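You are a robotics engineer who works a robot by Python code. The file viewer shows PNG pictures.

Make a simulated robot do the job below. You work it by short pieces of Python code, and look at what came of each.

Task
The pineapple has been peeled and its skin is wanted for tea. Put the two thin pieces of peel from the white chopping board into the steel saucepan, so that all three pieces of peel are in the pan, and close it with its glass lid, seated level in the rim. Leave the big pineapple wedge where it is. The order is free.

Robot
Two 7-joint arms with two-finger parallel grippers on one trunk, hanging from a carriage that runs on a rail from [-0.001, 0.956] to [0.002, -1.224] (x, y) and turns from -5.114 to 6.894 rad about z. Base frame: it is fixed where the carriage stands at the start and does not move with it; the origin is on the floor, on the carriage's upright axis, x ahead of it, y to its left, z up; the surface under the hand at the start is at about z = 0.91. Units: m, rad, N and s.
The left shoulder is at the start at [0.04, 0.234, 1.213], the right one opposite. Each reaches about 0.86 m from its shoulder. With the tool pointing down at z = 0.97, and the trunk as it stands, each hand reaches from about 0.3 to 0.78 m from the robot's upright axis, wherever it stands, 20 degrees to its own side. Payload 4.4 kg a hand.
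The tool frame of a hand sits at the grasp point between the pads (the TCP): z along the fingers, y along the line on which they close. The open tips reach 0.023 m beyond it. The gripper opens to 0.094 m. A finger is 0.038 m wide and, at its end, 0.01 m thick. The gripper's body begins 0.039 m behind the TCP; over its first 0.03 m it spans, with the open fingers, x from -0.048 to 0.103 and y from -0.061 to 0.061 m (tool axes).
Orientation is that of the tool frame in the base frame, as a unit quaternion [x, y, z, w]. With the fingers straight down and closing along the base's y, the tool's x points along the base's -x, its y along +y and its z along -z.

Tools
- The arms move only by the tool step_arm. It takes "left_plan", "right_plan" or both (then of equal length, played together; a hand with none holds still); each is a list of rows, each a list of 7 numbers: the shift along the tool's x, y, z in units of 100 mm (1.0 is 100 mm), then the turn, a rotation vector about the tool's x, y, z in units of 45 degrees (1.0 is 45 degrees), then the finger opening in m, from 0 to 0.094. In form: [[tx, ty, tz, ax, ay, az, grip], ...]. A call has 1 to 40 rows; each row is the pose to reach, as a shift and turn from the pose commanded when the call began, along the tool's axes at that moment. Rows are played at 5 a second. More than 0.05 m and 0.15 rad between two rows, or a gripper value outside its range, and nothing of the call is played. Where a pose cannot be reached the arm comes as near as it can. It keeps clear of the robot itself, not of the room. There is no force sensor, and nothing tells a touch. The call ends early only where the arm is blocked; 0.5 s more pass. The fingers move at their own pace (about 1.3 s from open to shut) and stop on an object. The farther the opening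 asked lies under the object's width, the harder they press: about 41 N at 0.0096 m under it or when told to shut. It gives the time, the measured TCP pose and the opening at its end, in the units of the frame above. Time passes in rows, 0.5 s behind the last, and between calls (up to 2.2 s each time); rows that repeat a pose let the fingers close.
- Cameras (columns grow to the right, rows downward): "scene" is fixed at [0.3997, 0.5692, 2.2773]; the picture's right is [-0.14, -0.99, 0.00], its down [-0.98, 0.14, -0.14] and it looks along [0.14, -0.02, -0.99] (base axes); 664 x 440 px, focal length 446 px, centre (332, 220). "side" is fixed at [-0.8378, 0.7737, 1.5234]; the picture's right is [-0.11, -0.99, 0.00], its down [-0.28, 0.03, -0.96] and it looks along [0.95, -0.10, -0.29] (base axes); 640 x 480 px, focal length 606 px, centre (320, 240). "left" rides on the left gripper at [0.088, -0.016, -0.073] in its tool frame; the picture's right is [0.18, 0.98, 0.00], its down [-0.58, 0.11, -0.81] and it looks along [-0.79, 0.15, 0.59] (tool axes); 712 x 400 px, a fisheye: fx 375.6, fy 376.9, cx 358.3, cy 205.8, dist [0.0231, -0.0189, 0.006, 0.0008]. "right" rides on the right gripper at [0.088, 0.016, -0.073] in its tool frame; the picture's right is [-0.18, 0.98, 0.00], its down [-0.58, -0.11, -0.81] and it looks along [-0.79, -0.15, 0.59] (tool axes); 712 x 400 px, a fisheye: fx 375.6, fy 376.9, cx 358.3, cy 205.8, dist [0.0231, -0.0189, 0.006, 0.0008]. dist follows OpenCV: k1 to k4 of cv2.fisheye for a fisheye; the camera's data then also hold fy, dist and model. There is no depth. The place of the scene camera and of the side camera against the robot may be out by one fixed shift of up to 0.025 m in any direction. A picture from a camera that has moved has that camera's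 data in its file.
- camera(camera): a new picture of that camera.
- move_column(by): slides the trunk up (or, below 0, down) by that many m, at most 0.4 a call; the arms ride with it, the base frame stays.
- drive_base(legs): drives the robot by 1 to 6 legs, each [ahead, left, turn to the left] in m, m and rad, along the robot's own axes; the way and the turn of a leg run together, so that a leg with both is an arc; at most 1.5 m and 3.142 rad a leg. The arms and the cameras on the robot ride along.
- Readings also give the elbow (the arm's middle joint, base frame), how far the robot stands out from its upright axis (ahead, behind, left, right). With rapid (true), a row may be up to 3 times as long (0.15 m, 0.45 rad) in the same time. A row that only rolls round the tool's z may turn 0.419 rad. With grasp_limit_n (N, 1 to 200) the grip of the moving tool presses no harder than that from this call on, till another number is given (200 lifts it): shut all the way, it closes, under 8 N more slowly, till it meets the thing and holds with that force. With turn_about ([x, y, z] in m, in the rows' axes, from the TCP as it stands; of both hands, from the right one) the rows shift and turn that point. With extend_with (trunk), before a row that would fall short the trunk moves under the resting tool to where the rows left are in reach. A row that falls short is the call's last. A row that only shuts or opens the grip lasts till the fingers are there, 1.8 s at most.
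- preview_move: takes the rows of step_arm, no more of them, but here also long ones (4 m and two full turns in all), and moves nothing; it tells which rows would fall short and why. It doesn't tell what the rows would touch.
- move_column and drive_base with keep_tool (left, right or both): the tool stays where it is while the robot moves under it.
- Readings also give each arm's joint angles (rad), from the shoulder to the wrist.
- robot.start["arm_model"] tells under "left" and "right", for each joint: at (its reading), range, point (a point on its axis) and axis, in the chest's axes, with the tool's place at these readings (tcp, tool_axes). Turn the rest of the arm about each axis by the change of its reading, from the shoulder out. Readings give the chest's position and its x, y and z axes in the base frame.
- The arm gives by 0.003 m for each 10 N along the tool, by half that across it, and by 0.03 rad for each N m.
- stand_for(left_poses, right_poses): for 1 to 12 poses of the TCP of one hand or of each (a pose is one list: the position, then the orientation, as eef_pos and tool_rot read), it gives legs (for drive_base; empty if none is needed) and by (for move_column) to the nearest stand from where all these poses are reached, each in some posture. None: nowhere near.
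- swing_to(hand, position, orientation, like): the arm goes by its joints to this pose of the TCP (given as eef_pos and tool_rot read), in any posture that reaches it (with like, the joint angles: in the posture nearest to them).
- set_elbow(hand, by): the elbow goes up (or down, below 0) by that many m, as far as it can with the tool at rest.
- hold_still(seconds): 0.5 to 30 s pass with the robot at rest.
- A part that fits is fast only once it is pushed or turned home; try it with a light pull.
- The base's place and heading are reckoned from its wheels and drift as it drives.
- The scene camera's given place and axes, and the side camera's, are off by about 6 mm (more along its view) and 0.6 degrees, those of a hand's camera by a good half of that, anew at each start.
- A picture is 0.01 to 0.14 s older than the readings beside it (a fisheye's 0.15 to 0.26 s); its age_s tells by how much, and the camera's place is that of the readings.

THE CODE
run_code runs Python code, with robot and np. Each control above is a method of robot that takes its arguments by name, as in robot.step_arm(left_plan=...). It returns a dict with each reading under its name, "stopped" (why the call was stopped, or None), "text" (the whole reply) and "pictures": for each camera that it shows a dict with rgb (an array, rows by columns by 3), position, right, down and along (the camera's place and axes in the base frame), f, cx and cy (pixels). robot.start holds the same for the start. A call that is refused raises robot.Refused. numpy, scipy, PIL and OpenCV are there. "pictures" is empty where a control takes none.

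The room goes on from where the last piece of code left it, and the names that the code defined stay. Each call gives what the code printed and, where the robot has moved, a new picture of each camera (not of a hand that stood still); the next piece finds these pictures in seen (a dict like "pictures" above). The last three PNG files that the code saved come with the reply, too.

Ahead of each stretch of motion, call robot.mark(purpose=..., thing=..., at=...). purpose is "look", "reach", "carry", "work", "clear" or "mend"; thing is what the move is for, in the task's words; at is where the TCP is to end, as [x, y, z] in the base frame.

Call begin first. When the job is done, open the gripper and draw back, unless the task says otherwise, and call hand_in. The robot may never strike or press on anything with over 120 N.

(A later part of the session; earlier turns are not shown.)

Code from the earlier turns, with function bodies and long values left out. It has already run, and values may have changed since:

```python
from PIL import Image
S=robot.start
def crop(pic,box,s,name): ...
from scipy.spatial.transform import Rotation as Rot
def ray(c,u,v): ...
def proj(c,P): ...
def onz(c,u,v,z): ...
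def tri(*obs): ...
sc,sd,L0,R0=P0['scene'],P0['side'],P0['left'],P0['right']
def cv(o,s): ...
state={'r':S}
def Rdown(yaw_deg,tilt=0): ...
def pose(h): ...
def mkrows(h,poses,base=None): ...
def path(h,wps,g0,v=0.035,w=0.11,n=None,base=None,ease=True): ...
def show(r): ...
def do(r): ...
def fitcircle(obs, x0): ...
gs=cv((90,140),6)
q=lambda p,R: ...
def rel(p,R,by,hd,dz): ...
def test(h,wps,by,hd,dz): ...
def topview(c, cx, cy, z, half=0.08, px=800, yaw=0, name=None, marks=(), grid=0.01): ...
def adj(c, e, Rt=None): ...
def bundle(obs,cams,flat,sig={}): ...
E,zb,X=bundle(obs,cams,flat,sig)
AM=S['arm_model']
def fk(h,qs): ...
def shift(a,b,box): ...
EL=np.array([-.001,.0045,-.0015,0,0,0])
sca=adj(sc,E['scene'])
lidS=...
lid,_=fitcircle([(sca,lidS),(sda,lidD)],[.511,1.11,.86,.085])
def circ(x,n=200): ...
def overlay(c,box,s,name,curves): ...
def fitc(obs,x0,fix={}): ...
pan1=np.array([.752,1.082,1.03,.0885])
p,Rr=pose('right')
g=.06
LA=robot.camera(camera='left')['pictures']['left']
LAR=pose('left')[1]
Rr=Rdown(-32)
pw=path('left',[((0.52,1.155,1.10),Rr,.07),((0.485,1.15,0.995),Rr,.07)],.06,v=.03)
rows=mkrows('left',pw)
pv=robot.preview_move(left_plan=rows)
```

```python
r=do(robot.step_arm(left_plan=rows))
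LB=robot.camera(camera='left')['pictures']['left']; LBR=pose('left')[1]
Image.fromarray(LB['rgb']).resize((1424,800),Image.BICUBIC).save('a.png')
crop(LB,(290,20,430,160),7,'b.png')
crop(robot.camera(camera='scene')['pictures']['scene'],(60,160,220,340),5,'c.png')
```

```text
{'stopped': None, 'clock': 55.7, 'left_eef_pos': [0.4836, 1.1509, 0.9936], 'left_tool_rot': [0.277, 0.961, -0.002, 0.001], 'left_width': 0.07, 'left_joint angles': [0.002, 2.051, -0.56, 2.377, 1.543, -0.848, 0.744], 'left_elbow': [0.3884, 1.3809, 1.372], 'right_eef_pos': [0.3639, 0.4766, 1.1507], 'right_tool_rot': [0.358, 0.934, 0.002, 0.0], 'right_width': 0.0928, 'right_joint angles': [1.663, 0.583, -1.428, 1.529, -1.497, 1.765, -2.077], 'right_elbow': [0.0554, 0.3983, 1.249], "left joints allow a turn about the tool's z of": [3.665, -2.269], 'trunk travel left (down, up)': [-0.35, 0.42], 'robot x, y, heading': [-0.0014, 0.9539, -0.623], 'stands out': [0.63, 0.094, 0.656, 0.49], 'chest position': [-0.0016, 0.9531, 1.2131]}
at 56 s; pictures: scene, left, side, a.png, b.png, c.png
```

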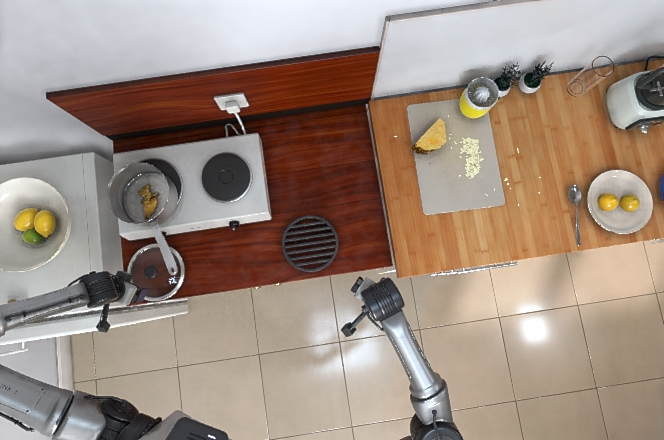

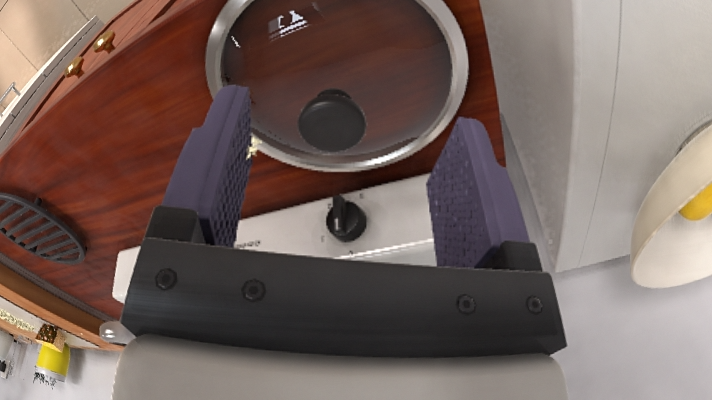

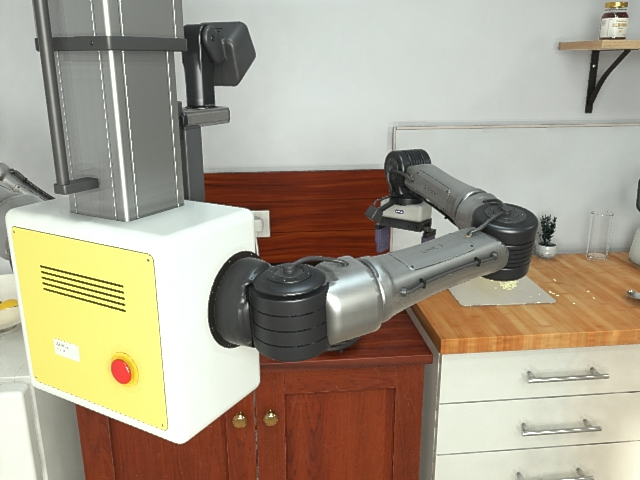

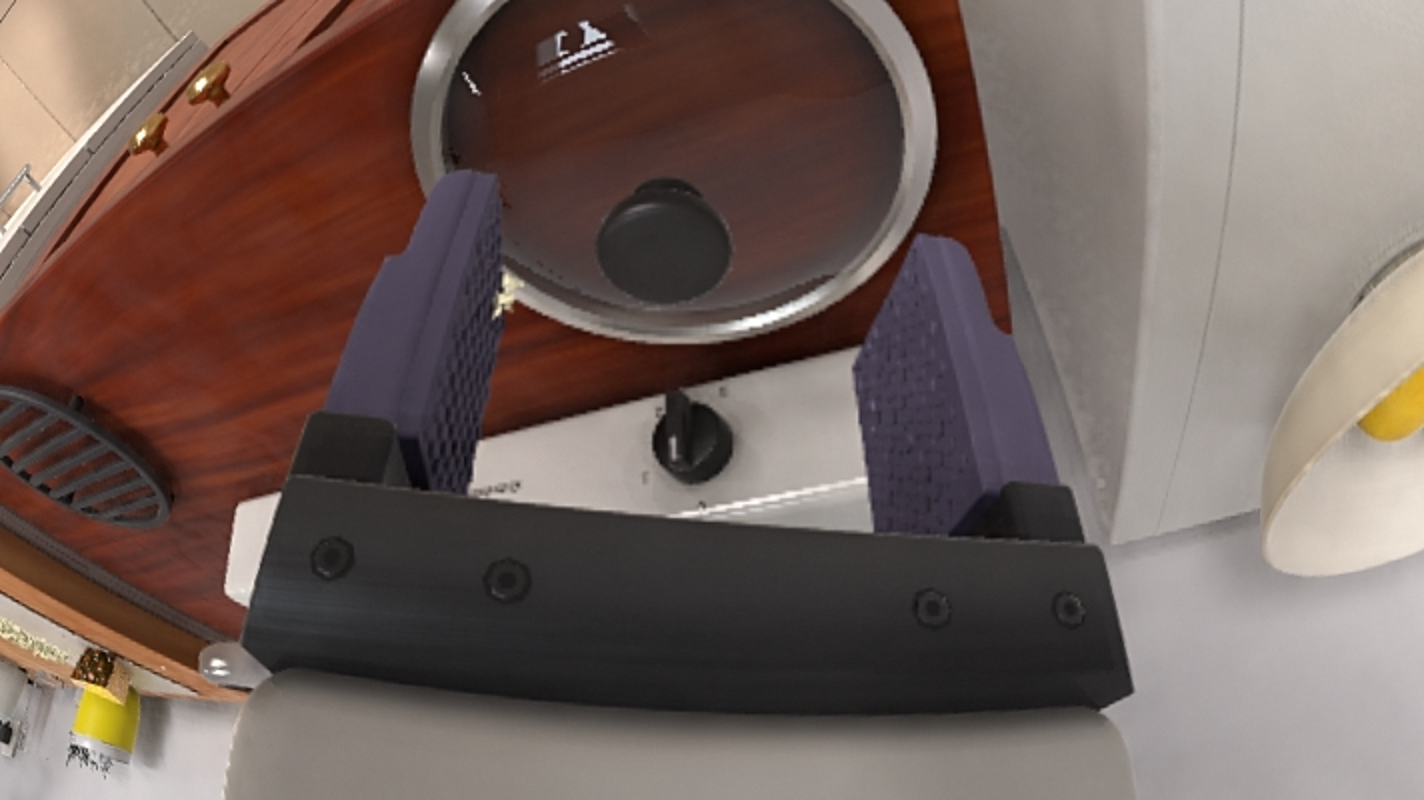

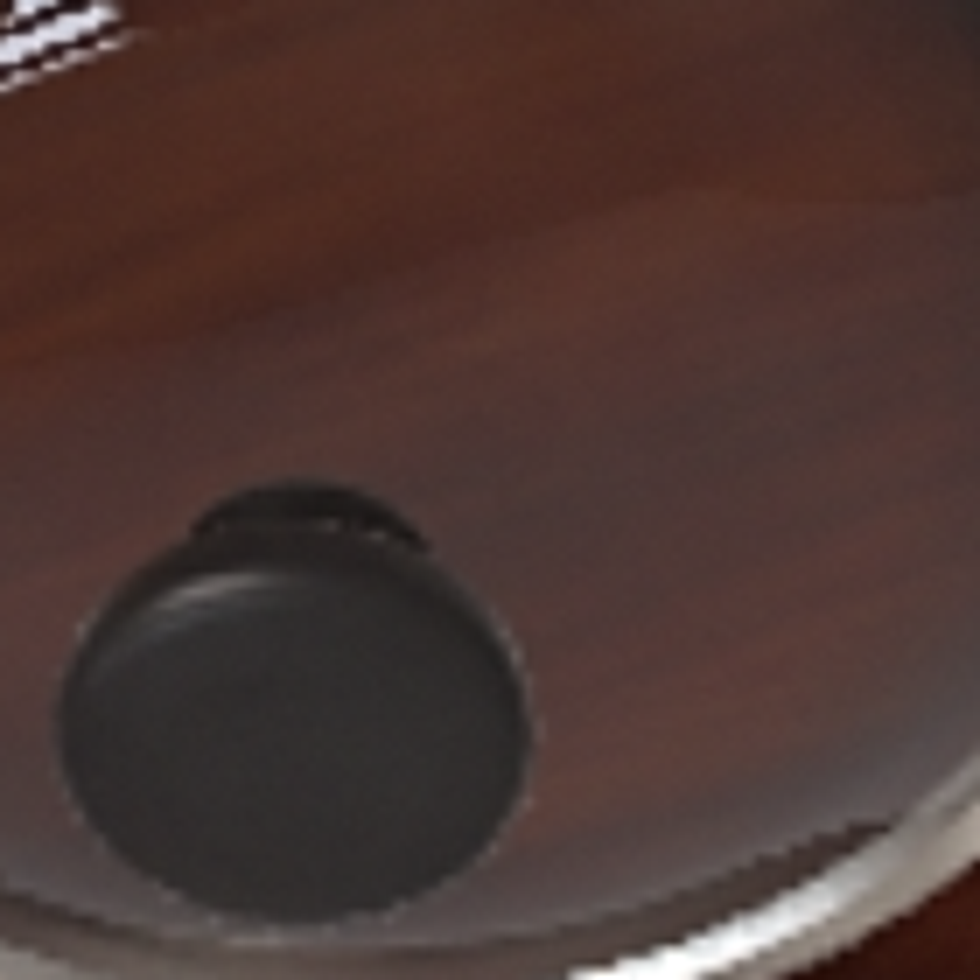

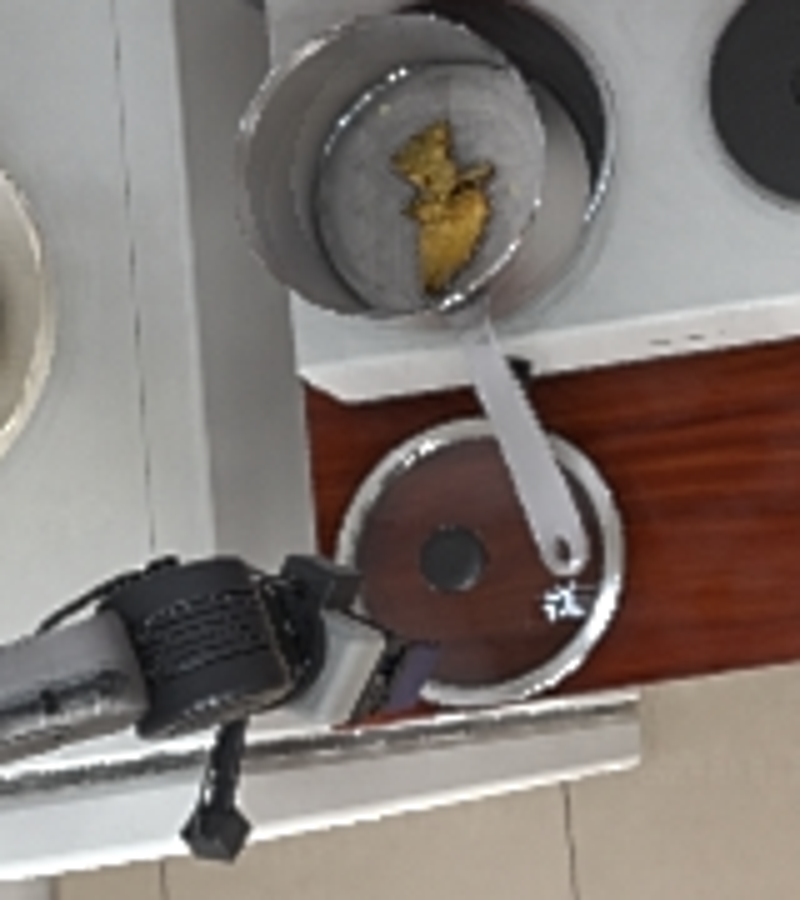

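```python
h2=cv((0,0),2); fk7=cv((290,20),7)
cB=adj(LB,EL,LBR)
lidL=[h2(*p) for p in [(458,0),(424,55),(411,120),(422,190),(540,312),(600,334),(680,344),(760,333),(840,297),(895,250),(930,185),(938,125),(922,55),(886,0)]]
for rad in (.089,.0905,.092): print(fitc([(cB,lidL)],lid,{3:rad}))
knobL=[fk7(*p) for p in [(57,720),(80,810),(160,895),(290,930),(410,905),(500,830),(535,740),(520,660),(85,630)]]
for z in (.895,.90,.905): print('knob',fitc([(cB,knobL)],[.533,1.116,.9,.018],{2:z}))
baseL=[fk7(*p) for p in [(188,535),(230,495),(300,477),(380,495),(430,548)]]
for z in (.875,.88,.885): print('knob foot',fitc([(cB,baseL)],[.533,1.116,.88,.011],{2:z}))
panA=[cv((200,0),3)(*p) for p in [(302,470),(315,400),(370,320),(470,240),(580,198),(690,186),(800,197),(900,236),(975,300),(1010,370),(1017,430),(1000,505),(960,560),(920,596),(650,697),(560,692),(470,664),(390,618),(330,550)]]
for rad in (.087,.0885,.09): print('pan',fitc([(adj(LA,EL,LAR),panA)],pan1,{3:rad}))
sdn=robot.camera(camera='side')['pictures']['side']; scn=robot.camera(camera='scene')['pictures']['scene']
crop(sdn,(355,140,465,260),8,'a.png')
crop(scn,(335,265,425,350),10,'b.png')
p,Rr=pose('left'); off=np.array([.0086,-.007,.004])
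def toolpts(p,Rr,L): return p+Rr.apply(np.array(L))-off
overlay(sca|{'rgb':scn['rgb']},(75,255,165,340),10,'c.png',[(toolpts(p,Rr,[[x,0,z] for x in np.arange(-.08,.11,.01)]),col) for z,col in((-.07,(255,0,0)),(-.10,(0,255,0)),(-.13,(0,0,255)))]+[(toolpts(p,Rr,[[0,0,z] for z in np.arange(-.2,.025,.005)]),(255,255,0))])
```

```text
(array([0.5351, 1.1187, 0.8594, 0.089 ]), array([-0.6, -0.1, -0.2,  0.6,  0.4,  0.3,  0.3, -0.2, -0.9, -0.2, -0.1,
        0.1,  0.5,  0.2]))
(array([0.5373, 1.1175, 0.8558, 0.0905]), array([-0.6, -0.1, -0.2,  0.6,  0.4,  0.3,  0.3, -0.2, -0.9, -0.2, -0.1,
        0.1,  0.5,  0.2]))
(array([0.5395, 1.1164, 0.8523, 0.092 ]), array([-0.6, -0.1, -0.2,  0.6,  0.4,  0.3,  0.3, -0.2, -0.9, -0.2, -0.1,
        0.1,  0.5,  0.2]))
knob (array([0.5416, 1.1152, 0.895 , 0.0215]), array([-1. , -0.8,  1. ,  1.3,  0.2, -1.3, -0.6,  1.1,  0.7]))
knob (array([0.5376, 1.1173, 0.9   , 0.0208]), array([-1. , -0.8,  1. ,  1.3,  0.2, -1.3, -0.6,  1.1,  0.7]))
knob (array([0.5337, 1.1194, 0.905 , 0.0202]), array([-1. , -0.8,  1. ,  1.3,  0.2, -1.3, -0.6,  1.1,  0.7]))
knob foot (array([0.5389, 1.1166, 0.875 , 0.012 ]), array([ 0. , -0. , -0.1,  0.1, -0. ]))
knob foot (array([0.5355, 1.1185, 0.88  , 0.0117]), array([ 0. , -0. , -0.1,  0.1, -0. ]))
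knob foot (array([0.532 , 1.1203, 0.885 , 0.0114]), array([ 0. , -0. , -0.1,  0.1, -0. ]))
pan (array([0.7517, 1.0787, 1.0303, 0.087 ]), array([ 0.8,  0.8, -0.5,  0.5,  0.7, -0.1, -0.1, -0.3, -0.4, -0.7, -0.3,
        1. ,  0.3, -0.2,  1.6,  1.2, -0.7, -1.5, -1.5]))
pan (array([0.7552, 1.078 , 1.0272, 0.0885]), array([ 0.8,  0.8, -0.5,  0.5,  0.7, -0.1, -0.1, -0.3, -0.4, -0.7, -0.3,
        1. ,  0.3, -0.2,  1.6,  1.2, -0.7, -1.5, -1.5]))
pan (array([0.7586, 1.0773, 1.024 , 0.09  ]), array([ 0.8,  0.8, -0.5,  0.5,  0.7, -0.1, -0.1, -0.3, -0.4, -0.7, -0.3,
        1. ,  0.3, -0.2,  1.6,  1.2, -0.7, -1.5, -1.5]))
at 56 s; pictures: a.png, b.png, c.png
```

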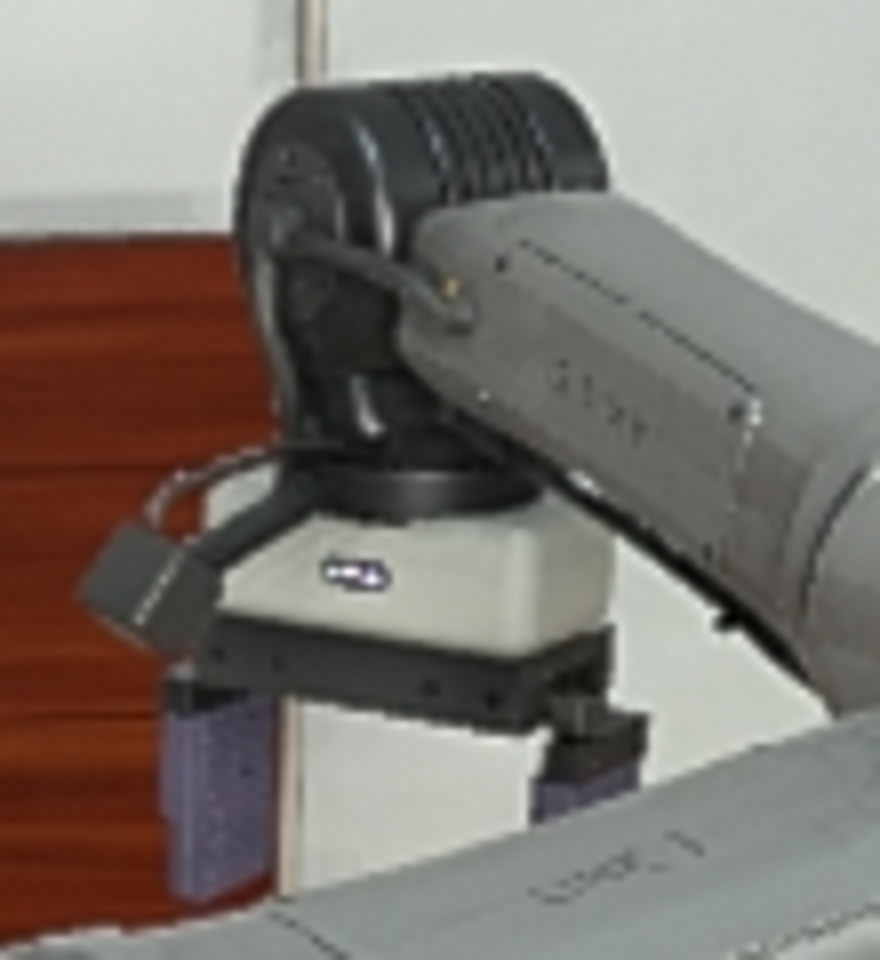

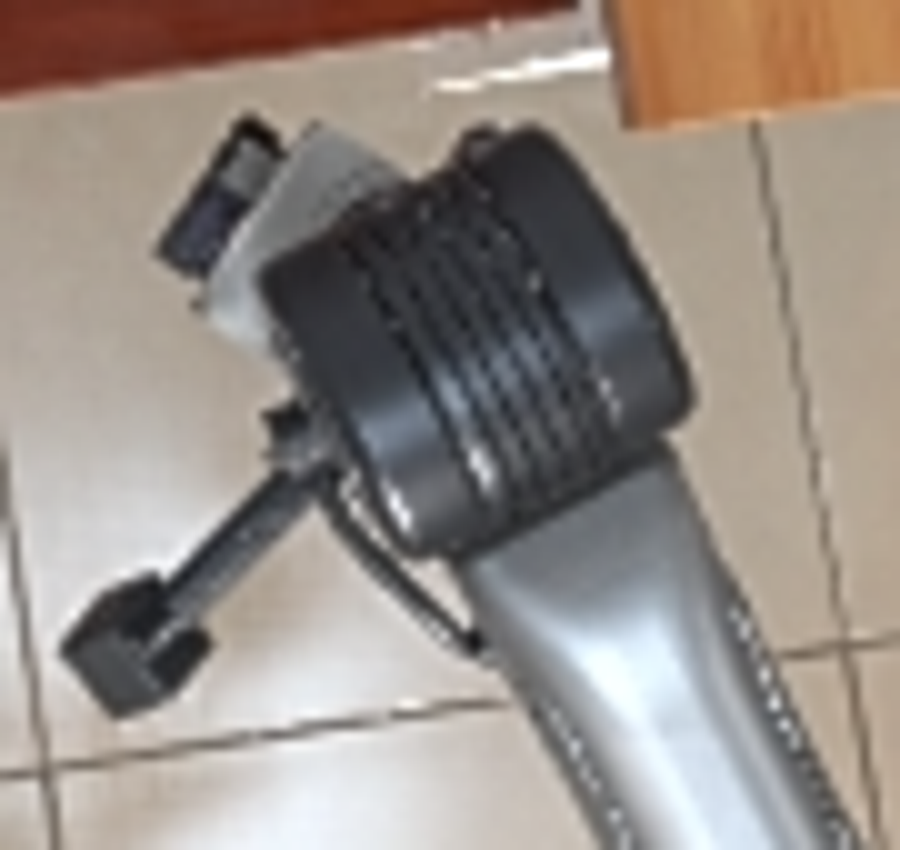

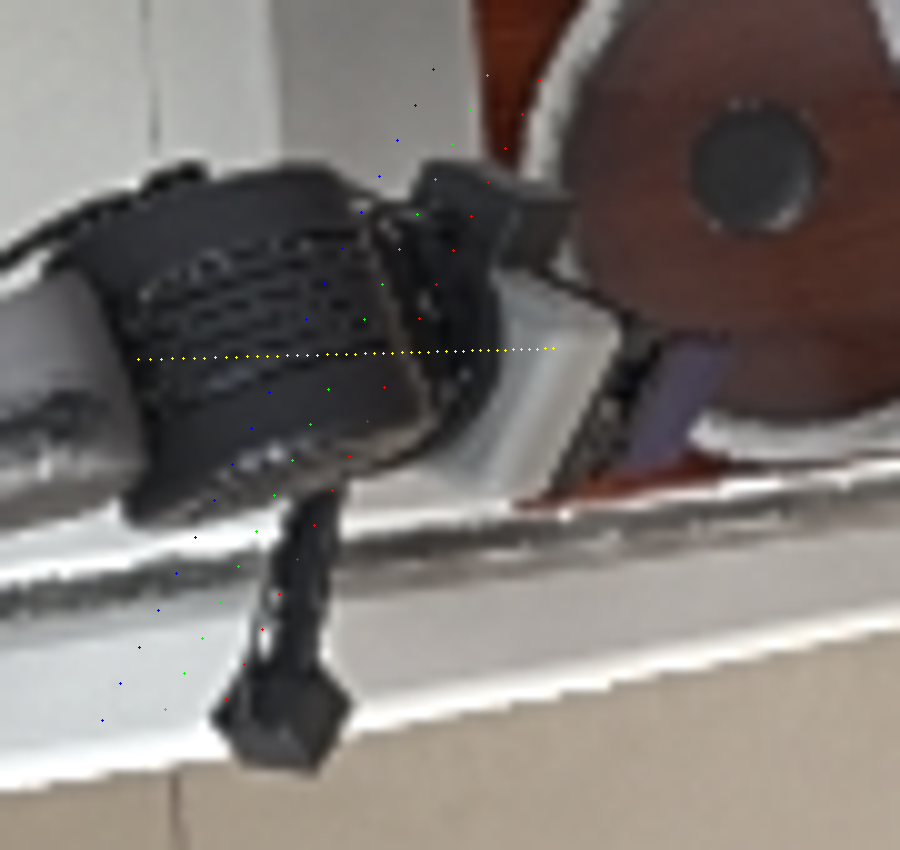

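```python
print(LB['position'],pose('left')[0]+LBR.apply([.088,-.016,-.073]))
Rr=Rdown(-32); g=.07
pw=path('left',[((0.527,1.1235,0.945),Rr,g),((0.536,1.118,0.910),Rr,g)],g,v=.022)
rows=mkrows('left',pw); pv=robot.preview_move(left_plan=rows); print(pv['text'])
if 'every row' in pv['text']:
    r=do(robot.step_arm(left_plan=rows))
    LC=robot.camera(camera='left')['pictures']['left']; LCR=pose('left')[1]
    Image.fromarray(LC['rgb']).resize((1424,800),Image.BICUBIC).save('a.png')
    crop(robot.camera(camera='scene')['pictures']['scene'],(60,160,220,340),5,'c.png')
```

```text
[0.4011 1.1843 1.0662] [0.4005 1.1845 1.0664]
every row is in reach
{'stopped': 'stopped in row 7 (left hand): the arm was blocked; the commanded pose is now the measured one', 'clock': 57.7, 'left_eef_pos': [0.5379, 1.1093, 0.9302], 'left_tool_rot': [0.286, 0.958, -0.023, 0.006], 'left_width': 0.07, 'left_joint angles': [-0.539, 1.731, 0.037, 2.154, 1.414, -1.028, 0.714], 'left_elbow': [0.4283, 1.386, 1.2521], 'right_eef_pos': [0.3644, 0.4743, 1.1503], 'right_tool_rot': [0.359, 0.933, 0.002, 0.0], 'right_width': 0.0928, 'right_joint angles': [1.656, 0.585, -1.429, 1.532, -1.501, 1.759, -2.075], 'right_elbow': [0.0536, 0.4005, 1.2488], "left joints allow a turn about the tool's z of": [3.665, -2.269], 'trunk travel left (down, up)': [-0.354, 0.416], 'robot x, y, heading': [-0.0014, 0.9535, -0.625], 'stands out': [0.631, 0.094, 0.68, 0.49], 'chest position': [-0.0009, 0.9521, 1.2155], 'stopped in row 7 (left hand)': 'the arm was blocked; the commanded pose is now the measured one'}
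at 58 s; pictures: scene, left, side, a.png, c.png
```

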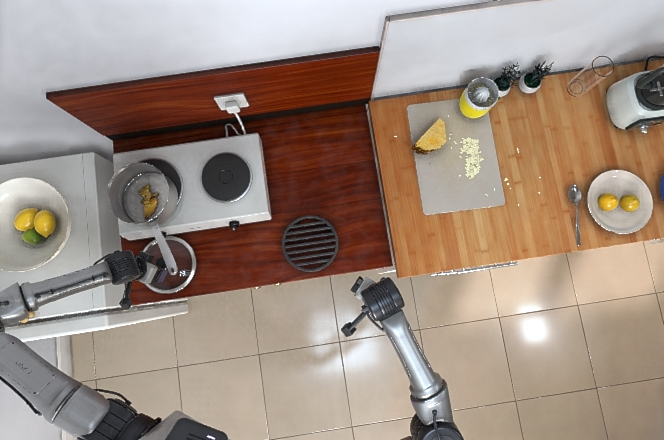

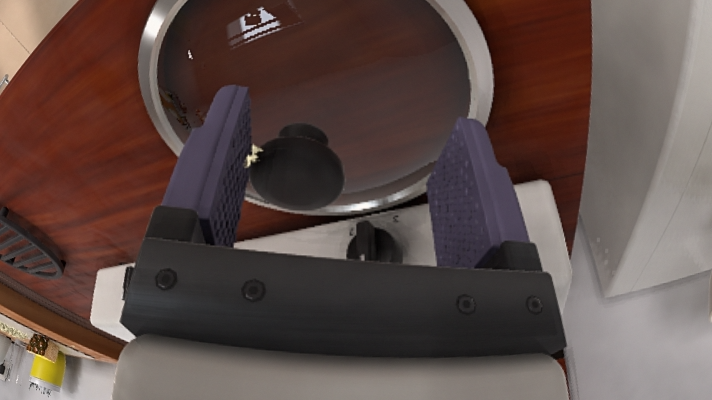

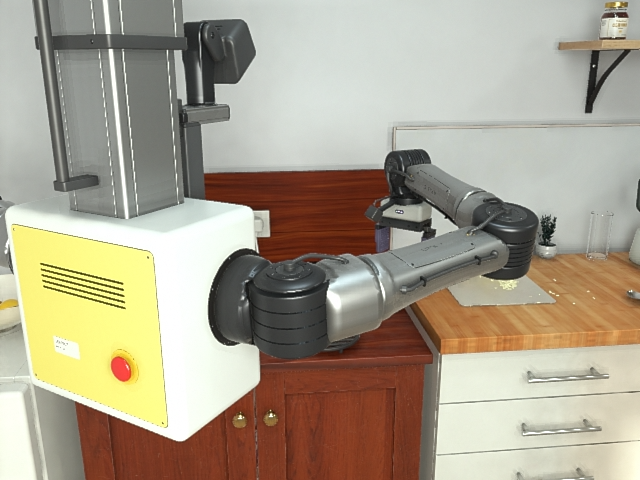

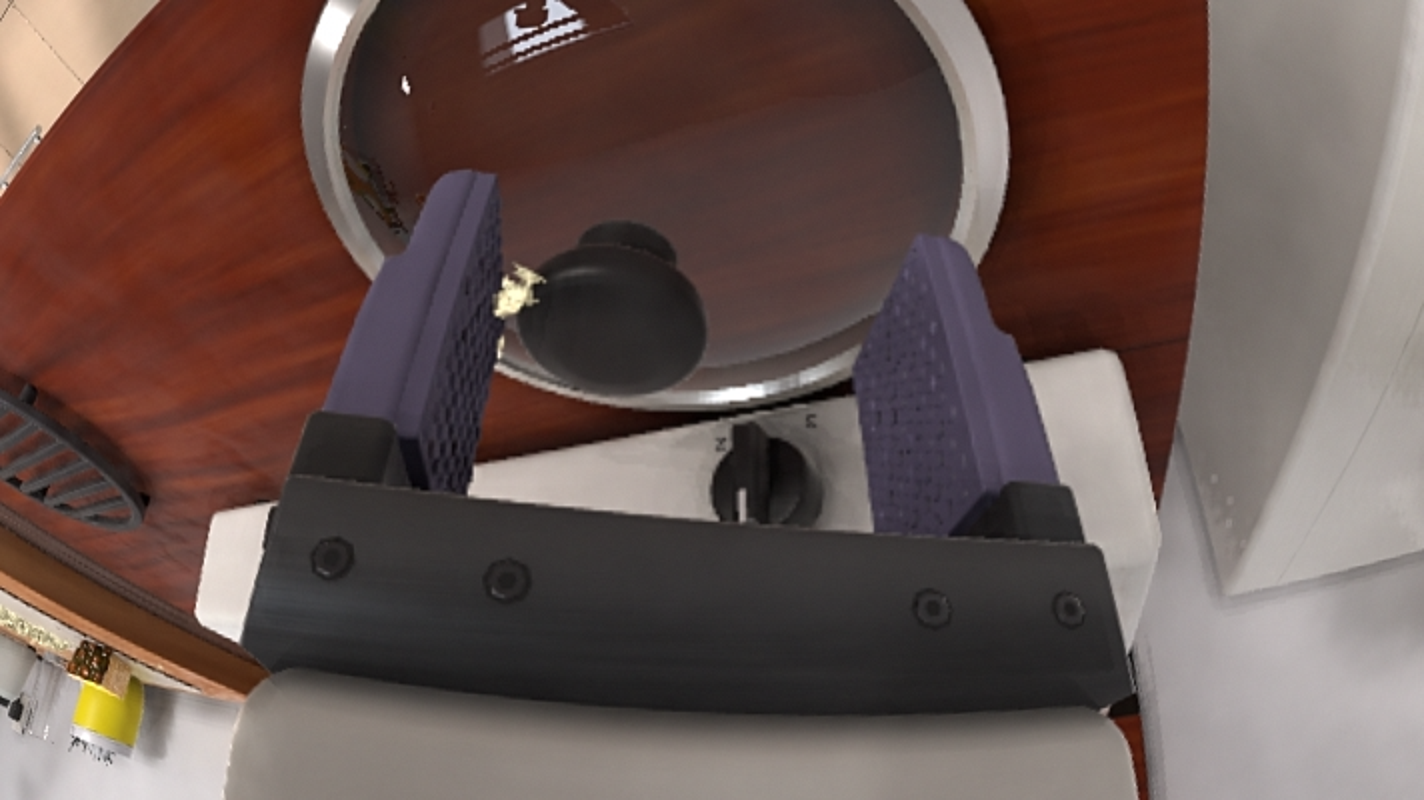

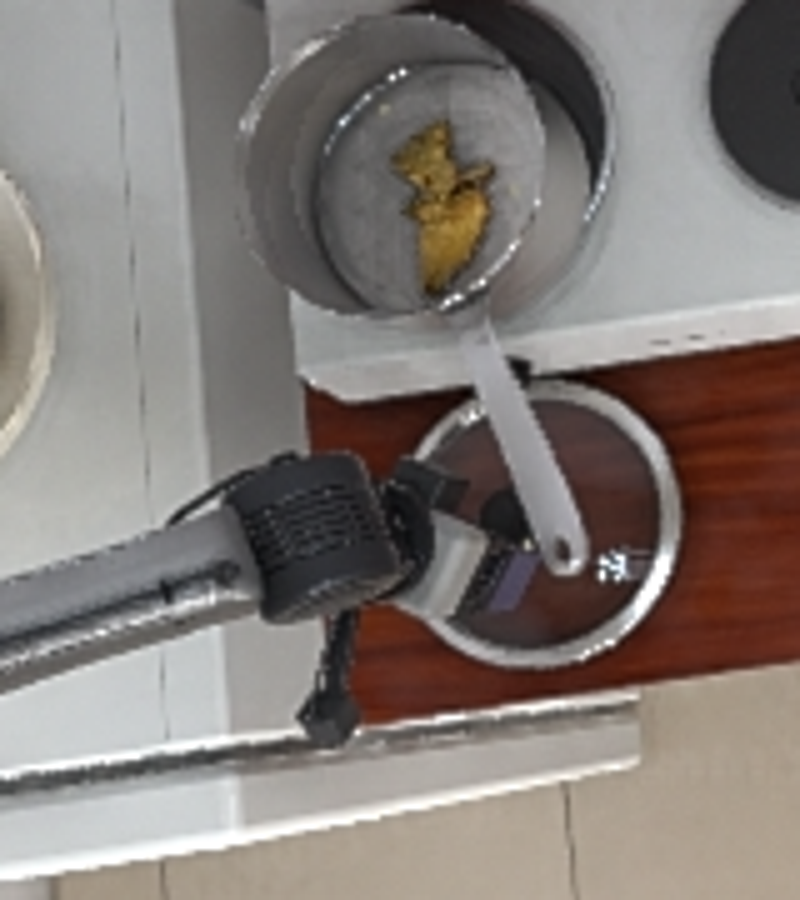

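```python
print(r['text'])
LD=robot.camera(camera='left')['pictures']['left']; scD=robot.camera(camera='scene')['pictures']['scene']
print(LC['position'],LC['along'],LD['position'],LD['along'],LD['age_s'])
print('planned',[(x[0].round(4)) for x in pw])
print('fk',fk('left',state['r']['left_joint angles'])[0])
Image.fromarray(LD['rgb']).resize((1424,800),Image.BICUBIC).save('a.png')
crop(scD,(100,200,220,320),8,'b.png')
crop(LD,(220,90,380,230),6,'c.png')
```

```text
clock: 57.7
left_eef_pos: [0.5379, 1.1093, 0.9302]
left_tool_rot: [0.286, 0.958, -0.023, 0.006]
left_width: 0.07
left_joint angles: [-0.539, 1.731, 0.037, 2.154, 1.414, -1.028, 0.714]
left_elbow: [0.4283, 1.386, 1.2521]
right_eef_pos: [0.3644, 0.4743, 1.1503]
right_tool_rot: [0.359, 0.933, 0.002, 0.0]
right_width: 0.0928
right_joint angles: [1.656, 0.585, -1.429, 1.532, -1.501, 1.759, -2.075]
right_elbow: [0.0536, 0.4005, 1.2488]
left joints allow a turn about the tool's z of: [3.665, -2.269]
trunk travel left (down, up): [-0.354, 0.416]
robot x, y, heading: [-0.0014, 0.9535, -0.625]
stands out: [0.631, 0.094, 0.68, 0.49]
chest position: [-0.0009, 0.9521, 1.2155]
chest axes: [[0.8094, -0.5873, 0.0006], [0.5873, 0.8094, -0.0001], [-0.0005, 0.0005, 1.0]]
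stopped in row 7 (left hand): the arm was blocked; the commanded pose is now the measured one
[0.4568 1.149  1.0027] [ 0.7427 -0.3363 -0.579 ] [0.4532 1.1494 1.001 ] [ 0.7439 -0.3281 -0.5823] 0.22
planned [array([0.4896, 1.1471, 0.9898]), array([0.5014, 1.1396, 0.9805]), array([0.5146, 1.1312, 0.9663]), array([0.5245, 1.125 , 0.9504]), array([0.5313, 1.1208, 0.9328]), array([0.5349, 1.1186, 0.9175]), array([0.536, 1.118, 0.91 ])]
fk [ 0.3431  0.4447 -0.2856]
at 58 s; pictures: a.png, b.png, c.png
```

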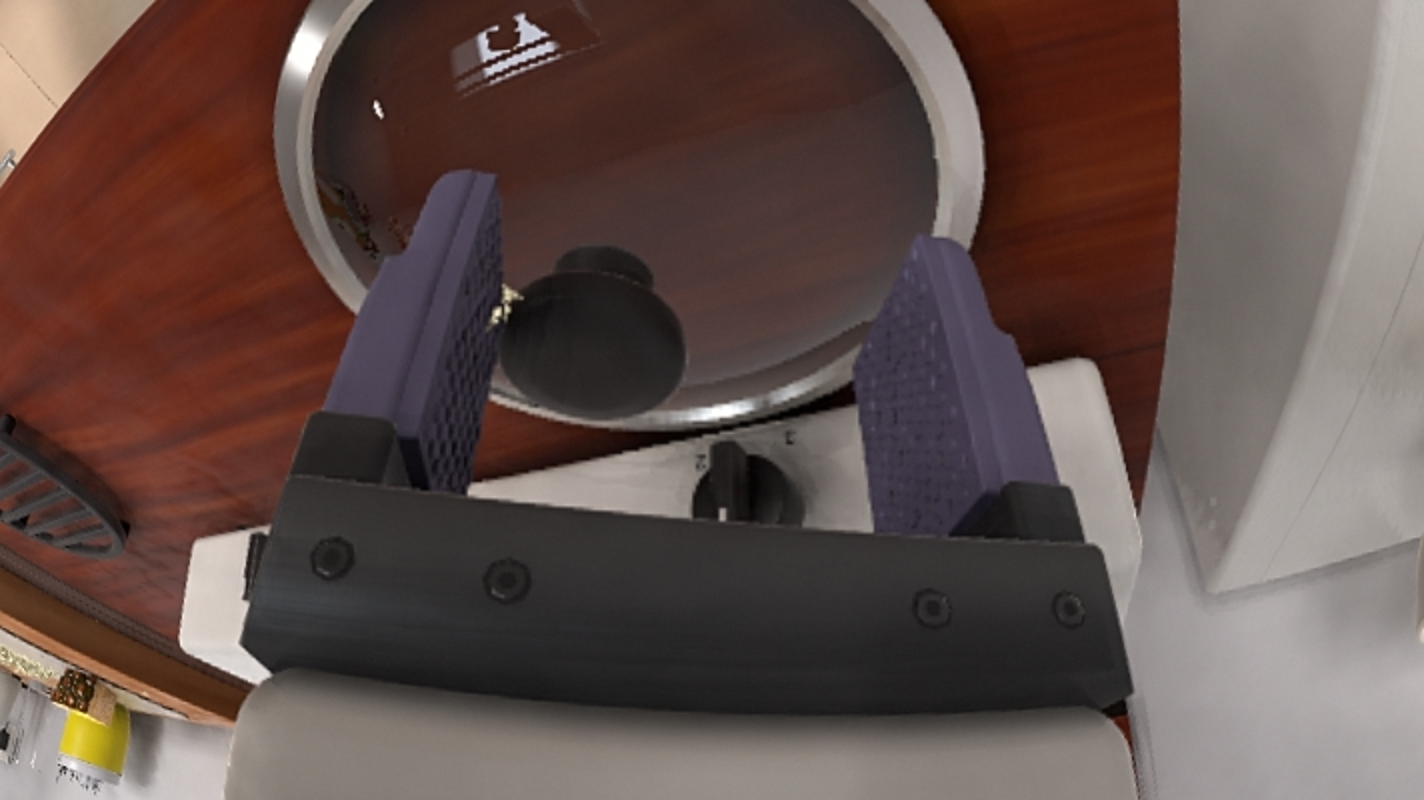

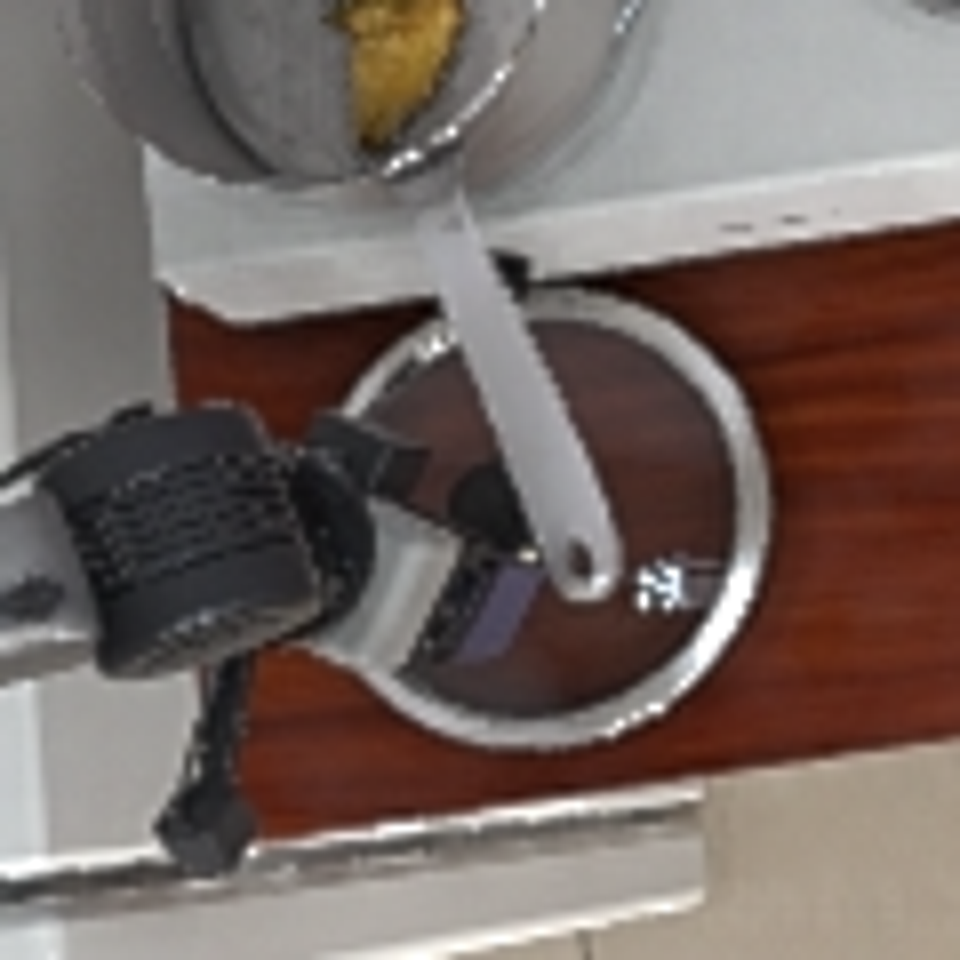

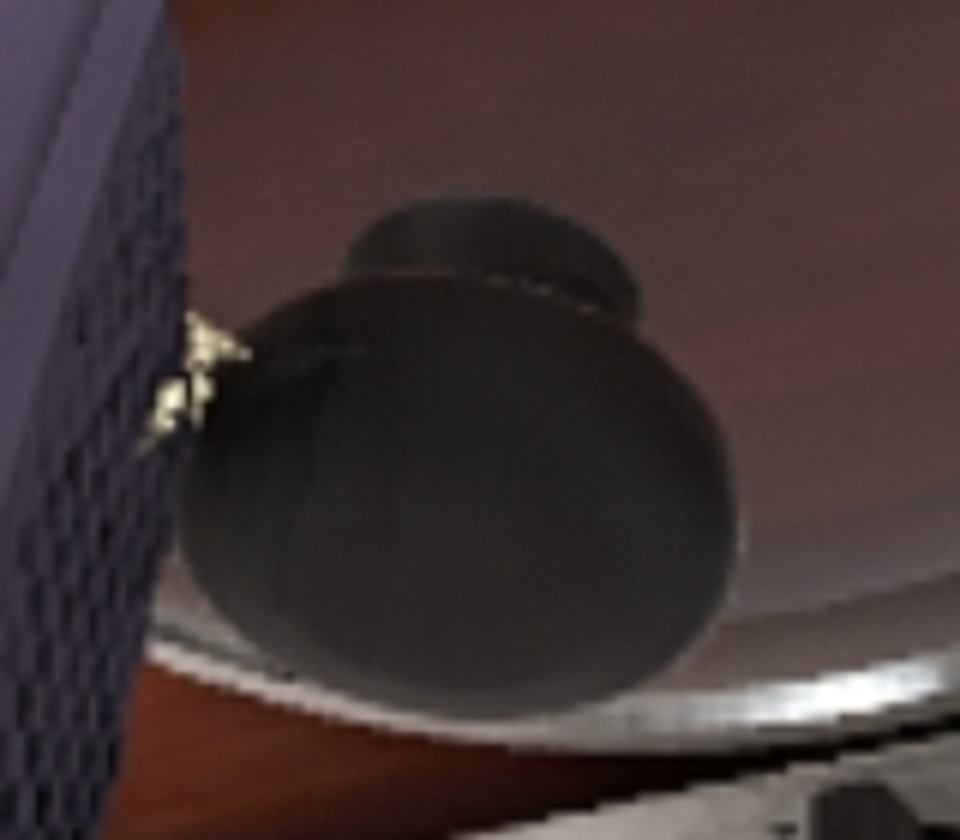

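```python
def toolpose_from_cam(c,h='left'):
    sgn=1 if h=='left' else -1
    Ct=np.array([L0['right'],L0['down'],L0['along']]).T; Ct=Rot.from_quat(S['left_tool_rot']).inv().as_matrix()@Ct
    Cb=np.array([c['right'],c['down'],c['along']]).T
    Rt=Rot.from_matrix(Cb@np.linalg.inv(Ct)); return c['position']-Rt.apply([.088,-.016,-.073]),Rt
pD,RD=toolpose_from_cam(LD); print('tool now',pD,RD.as_quat(),RD.apply([0,0,1]))
cD=adj(LD,EL,RD)
lidD2=[h2(*p) for p in [(311,0),(284,60),(274,125),(284,200),(315,265),(352,312),(500,402),(570,423),(650,431),(740,424),(820,396),(972,245),(985,175),(975,105),(950,40),(924,0)]]
for rad in (.089,.0905,.092): print(fitc([(cD,lidD2)],[.555,1.08,.858,.09],{3:rad}))
fk6=cv((220,90),6)
knobD=[fk6(*p) for p in [(180,510),(215,610),(320,685),(470,720),(600,700),(700,630),(738,530),(715,430)]]
for z in (.895,.90,.905,.91): 
    k=fitc([(cD,knobD)],[.555,1.08,.9,.02],{2:z})[0]; print('knob',k,'in tool',RD.inv().apply(k[:3]-pD))
footD=[fk6(*p) for p in [(347,265),(385,215),(470,196),(560,210),(620,255),(640,310)]]
for z in (.875,.88,.885): print('foot',fitc([(cD,footD)],[.555,1.08,.88,.011],{2:z})[0])
f8s=cv((100,200),8)
lidS2=[f8s(*p) for p in [(345,410),(400,340),(550,287),(650,305),(730,370),(773,490),(750,610),(680,700),(550,750),(450,730),(380,685)]]
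print('scene old',fitc([(sca,lidS)],lid,{2:.8575})[0],'new',fitc([(sca,lidS2)],lid,{2:.8575})[0])
print('hob knob tri',tri((cB,*h2(722,392)),(cD,*h2(790,437))),tri((cB,*h2(660,412)),(cD,*h2(701,463))))
```

```text
tool now [0.5355 1.1123 0.929 ] [ 0.2836  0.9588 -0.018   0.0034] [-0.0038 -0.0364 -0.9993]
(array([0.5545, 1.0799, 0.862 , 0.089 ]), array([-0.1, -0.3, -0.3,  0.3,  0.3,  0.6, -0.8,  0.2,  0.1,  0.6, -1. ,
        0.2,  0.2, -0.6,  0.2,  0.4]))
(array([0.5562, 1.0787, 0.8597, 0.0905]), array([-0.1, -0.3, -0.3,  0.3,  0.3,  0.6, -0.8,  0.2,  0.1,  0.6, -1. ,
        0.2,  0.2, -0.6,  0.2,  0.4]))
(array([0.5578, 1.0774, 0.8573, 0.092 ]), array([-0.1, -0.3, -0.3,  0.3,  0.3,  0.6, -0.8,  0.2,  0.1,  0.6, -1. ,
        0.2,  0.2, -0.6,  0.2,  0.4]))
knob [0.5649 1.0729 0.895  0.0225] in tool [-0.0455 -0.0159  0.0353]
knob [0.5598 1.0767 0.9    0.0214] in tool [-0.0393 -0.0157  0.0302]
knob [0.5548 1.0804 0.905  0.0204] in tool [-0.0332 -0.0155  0.0251]
knob [0.5497 1.0841 0.91   0.0193] in tool [-0.027  -0.0153  0.02  ]
foot [0.5605 1.0757 0.875  0.012 ]
foot [0.5564 1.0787 0.88   0.0115]
foot [0.5523 1.0817 0.885  0.0111]
scene old [0.5245 1.1231 0.8575 0.0917] new [0.544  1.0832 0.8575 0.0914]
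hob knob tri (array([0.6283, 1.1003, 0.8818]), array([0.0004, 0.0004])) (array([0.6231, 1.0752, 0.8886]), array([0.0005, 0.0005]))
at 58 s; pictures: none, as the robot has not moved
```

```python
def jac(h,qs):
    p0,R0_=fk(h,qs); J=np.zeros((6,7))
    for i in range(7):
        d=np.array(qs,float); d[i]+=1e-5; p,Q=fk(h,d); J[:3,i]=(p-p0)/1e-5; J[3:,i]=(Q*R0_.inv()).as_rotvec()/1e-5
    return J
def elbow(h,qs):
    m=AM[h]; p=np.array(m['point'][3])
    for i in range(2,-1,-1):
        Q=Rot.from_rotvec(np.array(m['axis'][i])*(qs[i]-m['at'][i])); o=np.array(m['point'][i]); p=o+Q.apply(p-o)
    return p
def tochest(p,Q,hd,o): Z=Rot.from_euler('z',-hd); return Z.apply(np.array(p)-o),Z*Q
def follow(h,q0,poses,hd,o):
    qs=np.array(q0,float); out=[]
    for p,Q,_ in poses:
        pc,Qc=tochest(p,Q,hd,o)
        for _ in range(30):
            a,b=fk(h,qs); e=np.r_[pc-a,(Qc*b.inv()).as_rotvec()]; qs=qs+.3*np.linalg.pinv(jac(h,qs))@e
        out.append(qs.copy())
    return np.array(out)
o=np.array([-0.0016,0.9531,1.2131]); hd=-.625
q7=[0.002, 2.051, -0.56, 2.377, 1.543, -0.848, 0.744]; q8=state['r']['left_joint angles']
Q=follow('left',q7,pw,hd,o)
for x in Q: print(x,elbow('left',x),np.linalg.svd(jac('left',x))[1][-1].round(3))
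print('actual',q8,elbow('left',q8))
Z=Rot.from_euler('z',hd)
for t in np.linspace(0,1,6):
    a,b=fk('left',np.array(q7)*(1-t)+np.array(q8)*t); print(t,Z.apply(a)+o)
print('handle tip',tri((cB,*h2(215,664)),(adj(sc,E['scene']+np.r_[off,0,0,0]),*gs(495,780))))
```

```text
[-0.0291  2.0205 -0.5189  2.357   1.5364 -0.8713  0.7475] [0.0714 0.5784 0.148 ] 0.109
[-0.0887  1.9652 -0.4431  2.315   1.5211 -0.9139  0.7526] [0.0797 0.5853 0.1286] 0.101
[-0.179   1.8893 -0.3359  2.2632  1.4901 -0.9708  0.7567] [0.0881 0.5933 0.1006] 0.084
[-0.2898  1.8124 -0.2124  2.2179  1.4493 -1.0263  0.757 ] [0.093  0.5996 0.0711] 0.062
[-0.4594  1.7536 -0.0474  2.1786  1.406  -1.0576  0.7564] [0.0975 0.6029 0.046 ] 0.044
[-0.6227  1.7745  0.0646  2.1498  1.3891 -1.0074  0.7698] [0.1107 0.6007 0.045 ] 0.057
[-0.6843  1.7929  0.0955  2.1372  1.3825 -0.9743  0.7795] [0.1181 0.599  0.0466] 0.065
actual [-0.539, 1.731, 0.037, 2.154, 1.414, -1.028, 0.714] [0.0981 0.6039 0.0363]
0.0 [0.4841 1.1523 0.9946]
0.2 [0.4962 1.1375 0.981 ]
0.4 [0.5071 1.1251 0.9673]
0.6000000000000001 [0.5173 1.1162 0.9536]
0.8 [0.5271 1.1118 0.9403]
1.0 [0.5369 1.113  0.9275]
handle tip (array([0.5158, 1.0043, 1.0269]), array([0.0034, 0.0034]))
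at 58 s; pictures: none, as the robot has not moved
```

```python
def swivel(h,qs,dz):
    qs=np.array(qs,float); p0,Q0=fk(h,qs); z0=elbow(h,qs)[2]
    for _ in range(2000):
        if elbow(h,qs)[2]-z0>=dz: break
        n=np.linalg.svd(jac(h,qs))[2][-1]
        if elbow(h,qs+1e-3*n)[2]<elbow(h,qs)[2]: n=-n
        qs=qs+.01*n; a,b=fk(h,qs); qs+=np.linalg.pinv(jac(h,qs))@np.r_[p0-a,(Q0*b.inv()).as_rotvec()]
    return qs
o=np.array([-0.0016,0.9531,1.215]); hd=-.625
K=np.array([.555,1.0795,.912])
Rg_=Rdown(-35,15)
print('tool z',Rg_.apply([0,0,1]))
wps=[((.548,1.085,.945),Rg_,0),(K,Rg_,0),(K+[-.003,.005,.02],Rg_,0),((.53,1.14,.97),Rg_,0),((.53,1.145,1.05),Rg_,0),((.57,1.135,1.13),Rg_,0),((.754,1.079,1.125),Rg_,0),((.754,1.079,1.075),Rg_,0)]
for dz in (0,.06,.12,.17):
    qs=swivel('left',q8,dz) if dz else np.array(q8)
    pp=path('left',wps,0,v=.03,ease=False,base=(pD,RD)); Q=follow('left',qs,pp,hd,o)
    sv=[np.linalg.svd(jac('left',x))[1][-1] for x in Q]
    print(dz,qs,'sv',np.round(sv,3),'\n  max dq',np.abs(np.diff(np.vstack([qs,Q]),axis=0)).max(0),'\n  min',Q.min(0),'max',Q.max(0))
```

```text
tool z [ 0.212  -0.1485 -0.9659]
0 [-0.539  1.731  0.037  2.154  1.414 -1.028  0.714] sv [0.043 0.038 0.065 0.065 0.053 0.106 0.114 0.101 0.094 0.1   0.121 0.14
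 0.147 0.15  0.147 0.142 0.139 0.134 0.132 0.131 0.128] 
  max dq [0.4412 0.1811 0.3888 0.1398 0.1628 0.1987 0.1232] 
  min [-0.7172  1.7042 -0.5991  1.5024  1.1001 -1.0102  0.0726] max [ 0.1765  2.2707  0.1689  2.3453  2.1579 -0.5568  0.9424]
0.06 [-0.561   1.946  -0.0911  2.154   1.4896 -0.787   0.7504] sv [0.087 0.078 0.078 0.078 0.075 0.109 0.106 0.09  0.079 0.09  0.118 0.14
 0.15  0.159 0.156 0.148 0.142 0.136 0.133 0.132 0.129] 
  max dq [0.2695 0.0999 0.2662 0.1398 0.1885 0.1204 0.1498] 
  min [-0.6728  1.8883 -0.5884  1.5024  1.0896 -0.8957  0.0523] max [ 0.139   2.3223  0.1344  2.3453  2.197  -0.4612  1.028 ]
0.12 [-0.642   2.2104 -0.2057  2.1539  1.6018 -0.4856  0.763 ] sv [0.086 0.103 0.107 0.107 0.109 0.109 0.097 0.071 0.025 0.078 0.118 0.145
 0.156 0.165 0.173 0.175 0.171 0.164 0.159 0.159 0.156] 
  max dq [0.1646 0.2854 0.1978 0.1398 0.24   0.3073 0.206 ] 
  min [-0.9593  2.0813 -0.869   1.5026  0.9806 -0.5502  0.9214] max [-0.2732  3.1061 -0.0801  2.3453  1.4414  0.9167  1.9116]
0.17 [-0.8253  2.6523 -0.4102  2.1536  3.8143 -0.0769 -1.2512] sv [0.158 0.161 0.165 0.165 0.166 0.169 0.172 0.17  0.169 0.17  0.178 0.187
 0.191 0.194 0.193 0.187 0.178 0.169 0.164 0.163 0.162] 
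  max dq [0.1139 0.1108 0.1288 0.1398 0.0527 0.1453 0.0474] 
  min [-0.817   2.3871 -0.711   1.5021  3.6471 -0.7404 -1.3508] max [-0.2982  2.9038 -0.2341  2.345   3.8012  0.2734 -0.9885]
at 58 s; pictures: none, as the robot has not moved
```

```python
for hd2,by2 in ((-.5,.953),(-.42,.953),(-.35,.953),(-.3,.88),(-.2,.8),(-.1,.72)):
    qs=np.array(q8)
    for t in np.linspace(0,1,15)[1:]:
        qs=follow('left',qs,[(pD,RD,0)],hd+(hd2-hd)*t,o+[0,(by2-o[1])*t,0])[0]
    o2=np.array([o[0],by2,o[2]])
    pp=path('left',wps,0,v=.03,ease=False,base=(pD,RD)); Q=follow('left',qs,pp,hd2,o2)
    sv=[np.linalg.svd(jac('left',x))[1][-1] for x in Q]
    print(hd2,by2,qs,'sv',np.round(sv,2),'\n  max dq',np.abs(np.diff(np.vstack([qs,Q]),axis=0)).max(0),'\n  min',Q.min(0),'max',Q.max(0))
```

```text
-0.5 0.953 [-0.9154  2.0424  0.3236  2.0817  1.5337 -0.8415  0.7338] sv [0.14 0.13 0.13 0.13 0.12 0.08 0.03 0.03 0.05 0.06 0.07 0.09 0.11 0.13
 0.15 0.15 0.15 0.14 0.14 0.13 0.13] 
  max dq [0.2231 0.1731 0.1193 0.1477 0.1541 0.2483 0.1292] 
  min [-0.9887  1.4626  0.1027  1.3922  1.1566 -1.4592  0.1195] max [-0.2097  2.2307  0.6177  2.2809  2.0184 -0.7177  1.0073]
-0.42 0.953 [-1.0141  2.1735  0.4191  2.0269  1.5969 -0.8038  0.706 ] sv [0.14 0.13 0.13 0.13 0.13 0.12 0.11 0.11 0.1  0.1  0.12 0.14 0.15 0.16
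 0.16 0.16 0.15 0.14 0.13 0.13 0.13] 
  max dq [0.1272 0.1128 0.081  0.1545 0.1619 0.082  0.1171] 
  min [-1.0688  1.8783  0.2597  1.3091  1.208  -1.1111  0.069 ] max [-0.3762  2.3603  0.6632  2.2322  2.0957 -0.6737  0.9984]
-0.35 0.953 [-1.0786  2.2749  0.4904  1.9751  1.649  -0.7908  0.6719] sv [0.14 0.13 0.13 0.13 0.13 0.13 0.13 0.14 0.14 0.15 0.16 0.17 0.17 0.17
 0.16 0.16 0.14 0.13 0.13 0.13 0.13] 
  max dq [0.0992 0.0984 0.0646 0.1614 0.1636 0.0674 0.1235] 
  min [-1.1187  2.0277  0.3702  1.2276  1.2612 -1.0454  0.0346] max [-0.5294  2.4579  0.7365  2.1854  2.1242 -0.6453  0.9716]
-0.3 0.88 [-1.0305  2.1758  0.4336  1.9424  1.6726 -0.8124  0.4788] sv [0.15 0.13 0.12 0.12 0.13 0.13 0.13 0.12 0.12 0.12 0.13 0.15 0.16 0.16
 0.16 0.15 0.14 0.13 0.12 0.12 0.12] 
  max dq [0.1174 0.1094 0.068  0.1603 0.1415 0.0865 0.1019] 
  min [-1.1064  1.8814  0.306   1.1814  1.3339 -1.0963 -0.1118] max [-0.446   2.4174  0.7138  2.1241  2.1645 -0.6261  0.7366]
-0.2 0.8 [-1.0468  2.1552  0.4452  1.8282  1.7585 -0.8366  0.2229] sv [0.15 0.13 0.12 0.12 0.13 0.14 0.13 0.13 0.12 0.12 0.14 0.15 0.15 0.15
 0.15 0.14 0.13 0.11 0.1  0.1  0.11] 
  max dq [0.1069 0.1057 0.0561 0.169  0.1048 0.0906 0.0949] 
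  min [-1.1836  1.8588  0.3635  1.0088  1.5109 -1.1192 -0.3165] max [-0.5208  2.4606  0.7616  1.9826  2.2309 -0.6036  0.4079]
-0.1 0.72 [-1.1035  2.1669  0.4912  1.6646  1.8677 -0.8706 -0.0467] sv [0.14 0.13 0.12 0.12 0.13 0.13 0.13 0.13 0.13 0.14 0.14 0.15 0.15 0.14
 0.14 0.12 0.11 0.08 0.07 0.07 0.07] 
  max dq [0.1029 0.0997 0.0515 0.1926 0.069  0.0934 0.0809] 
  min [-1.3052  1.8974  0.4693  0.7081  1.7243 -1.2304 -0.5604] max [-0.6631  2.5565  0.8357  1.7946  2.3051 -0.6202  0.0485]
at 58 s; pictures: none, as the robot has not moved
```

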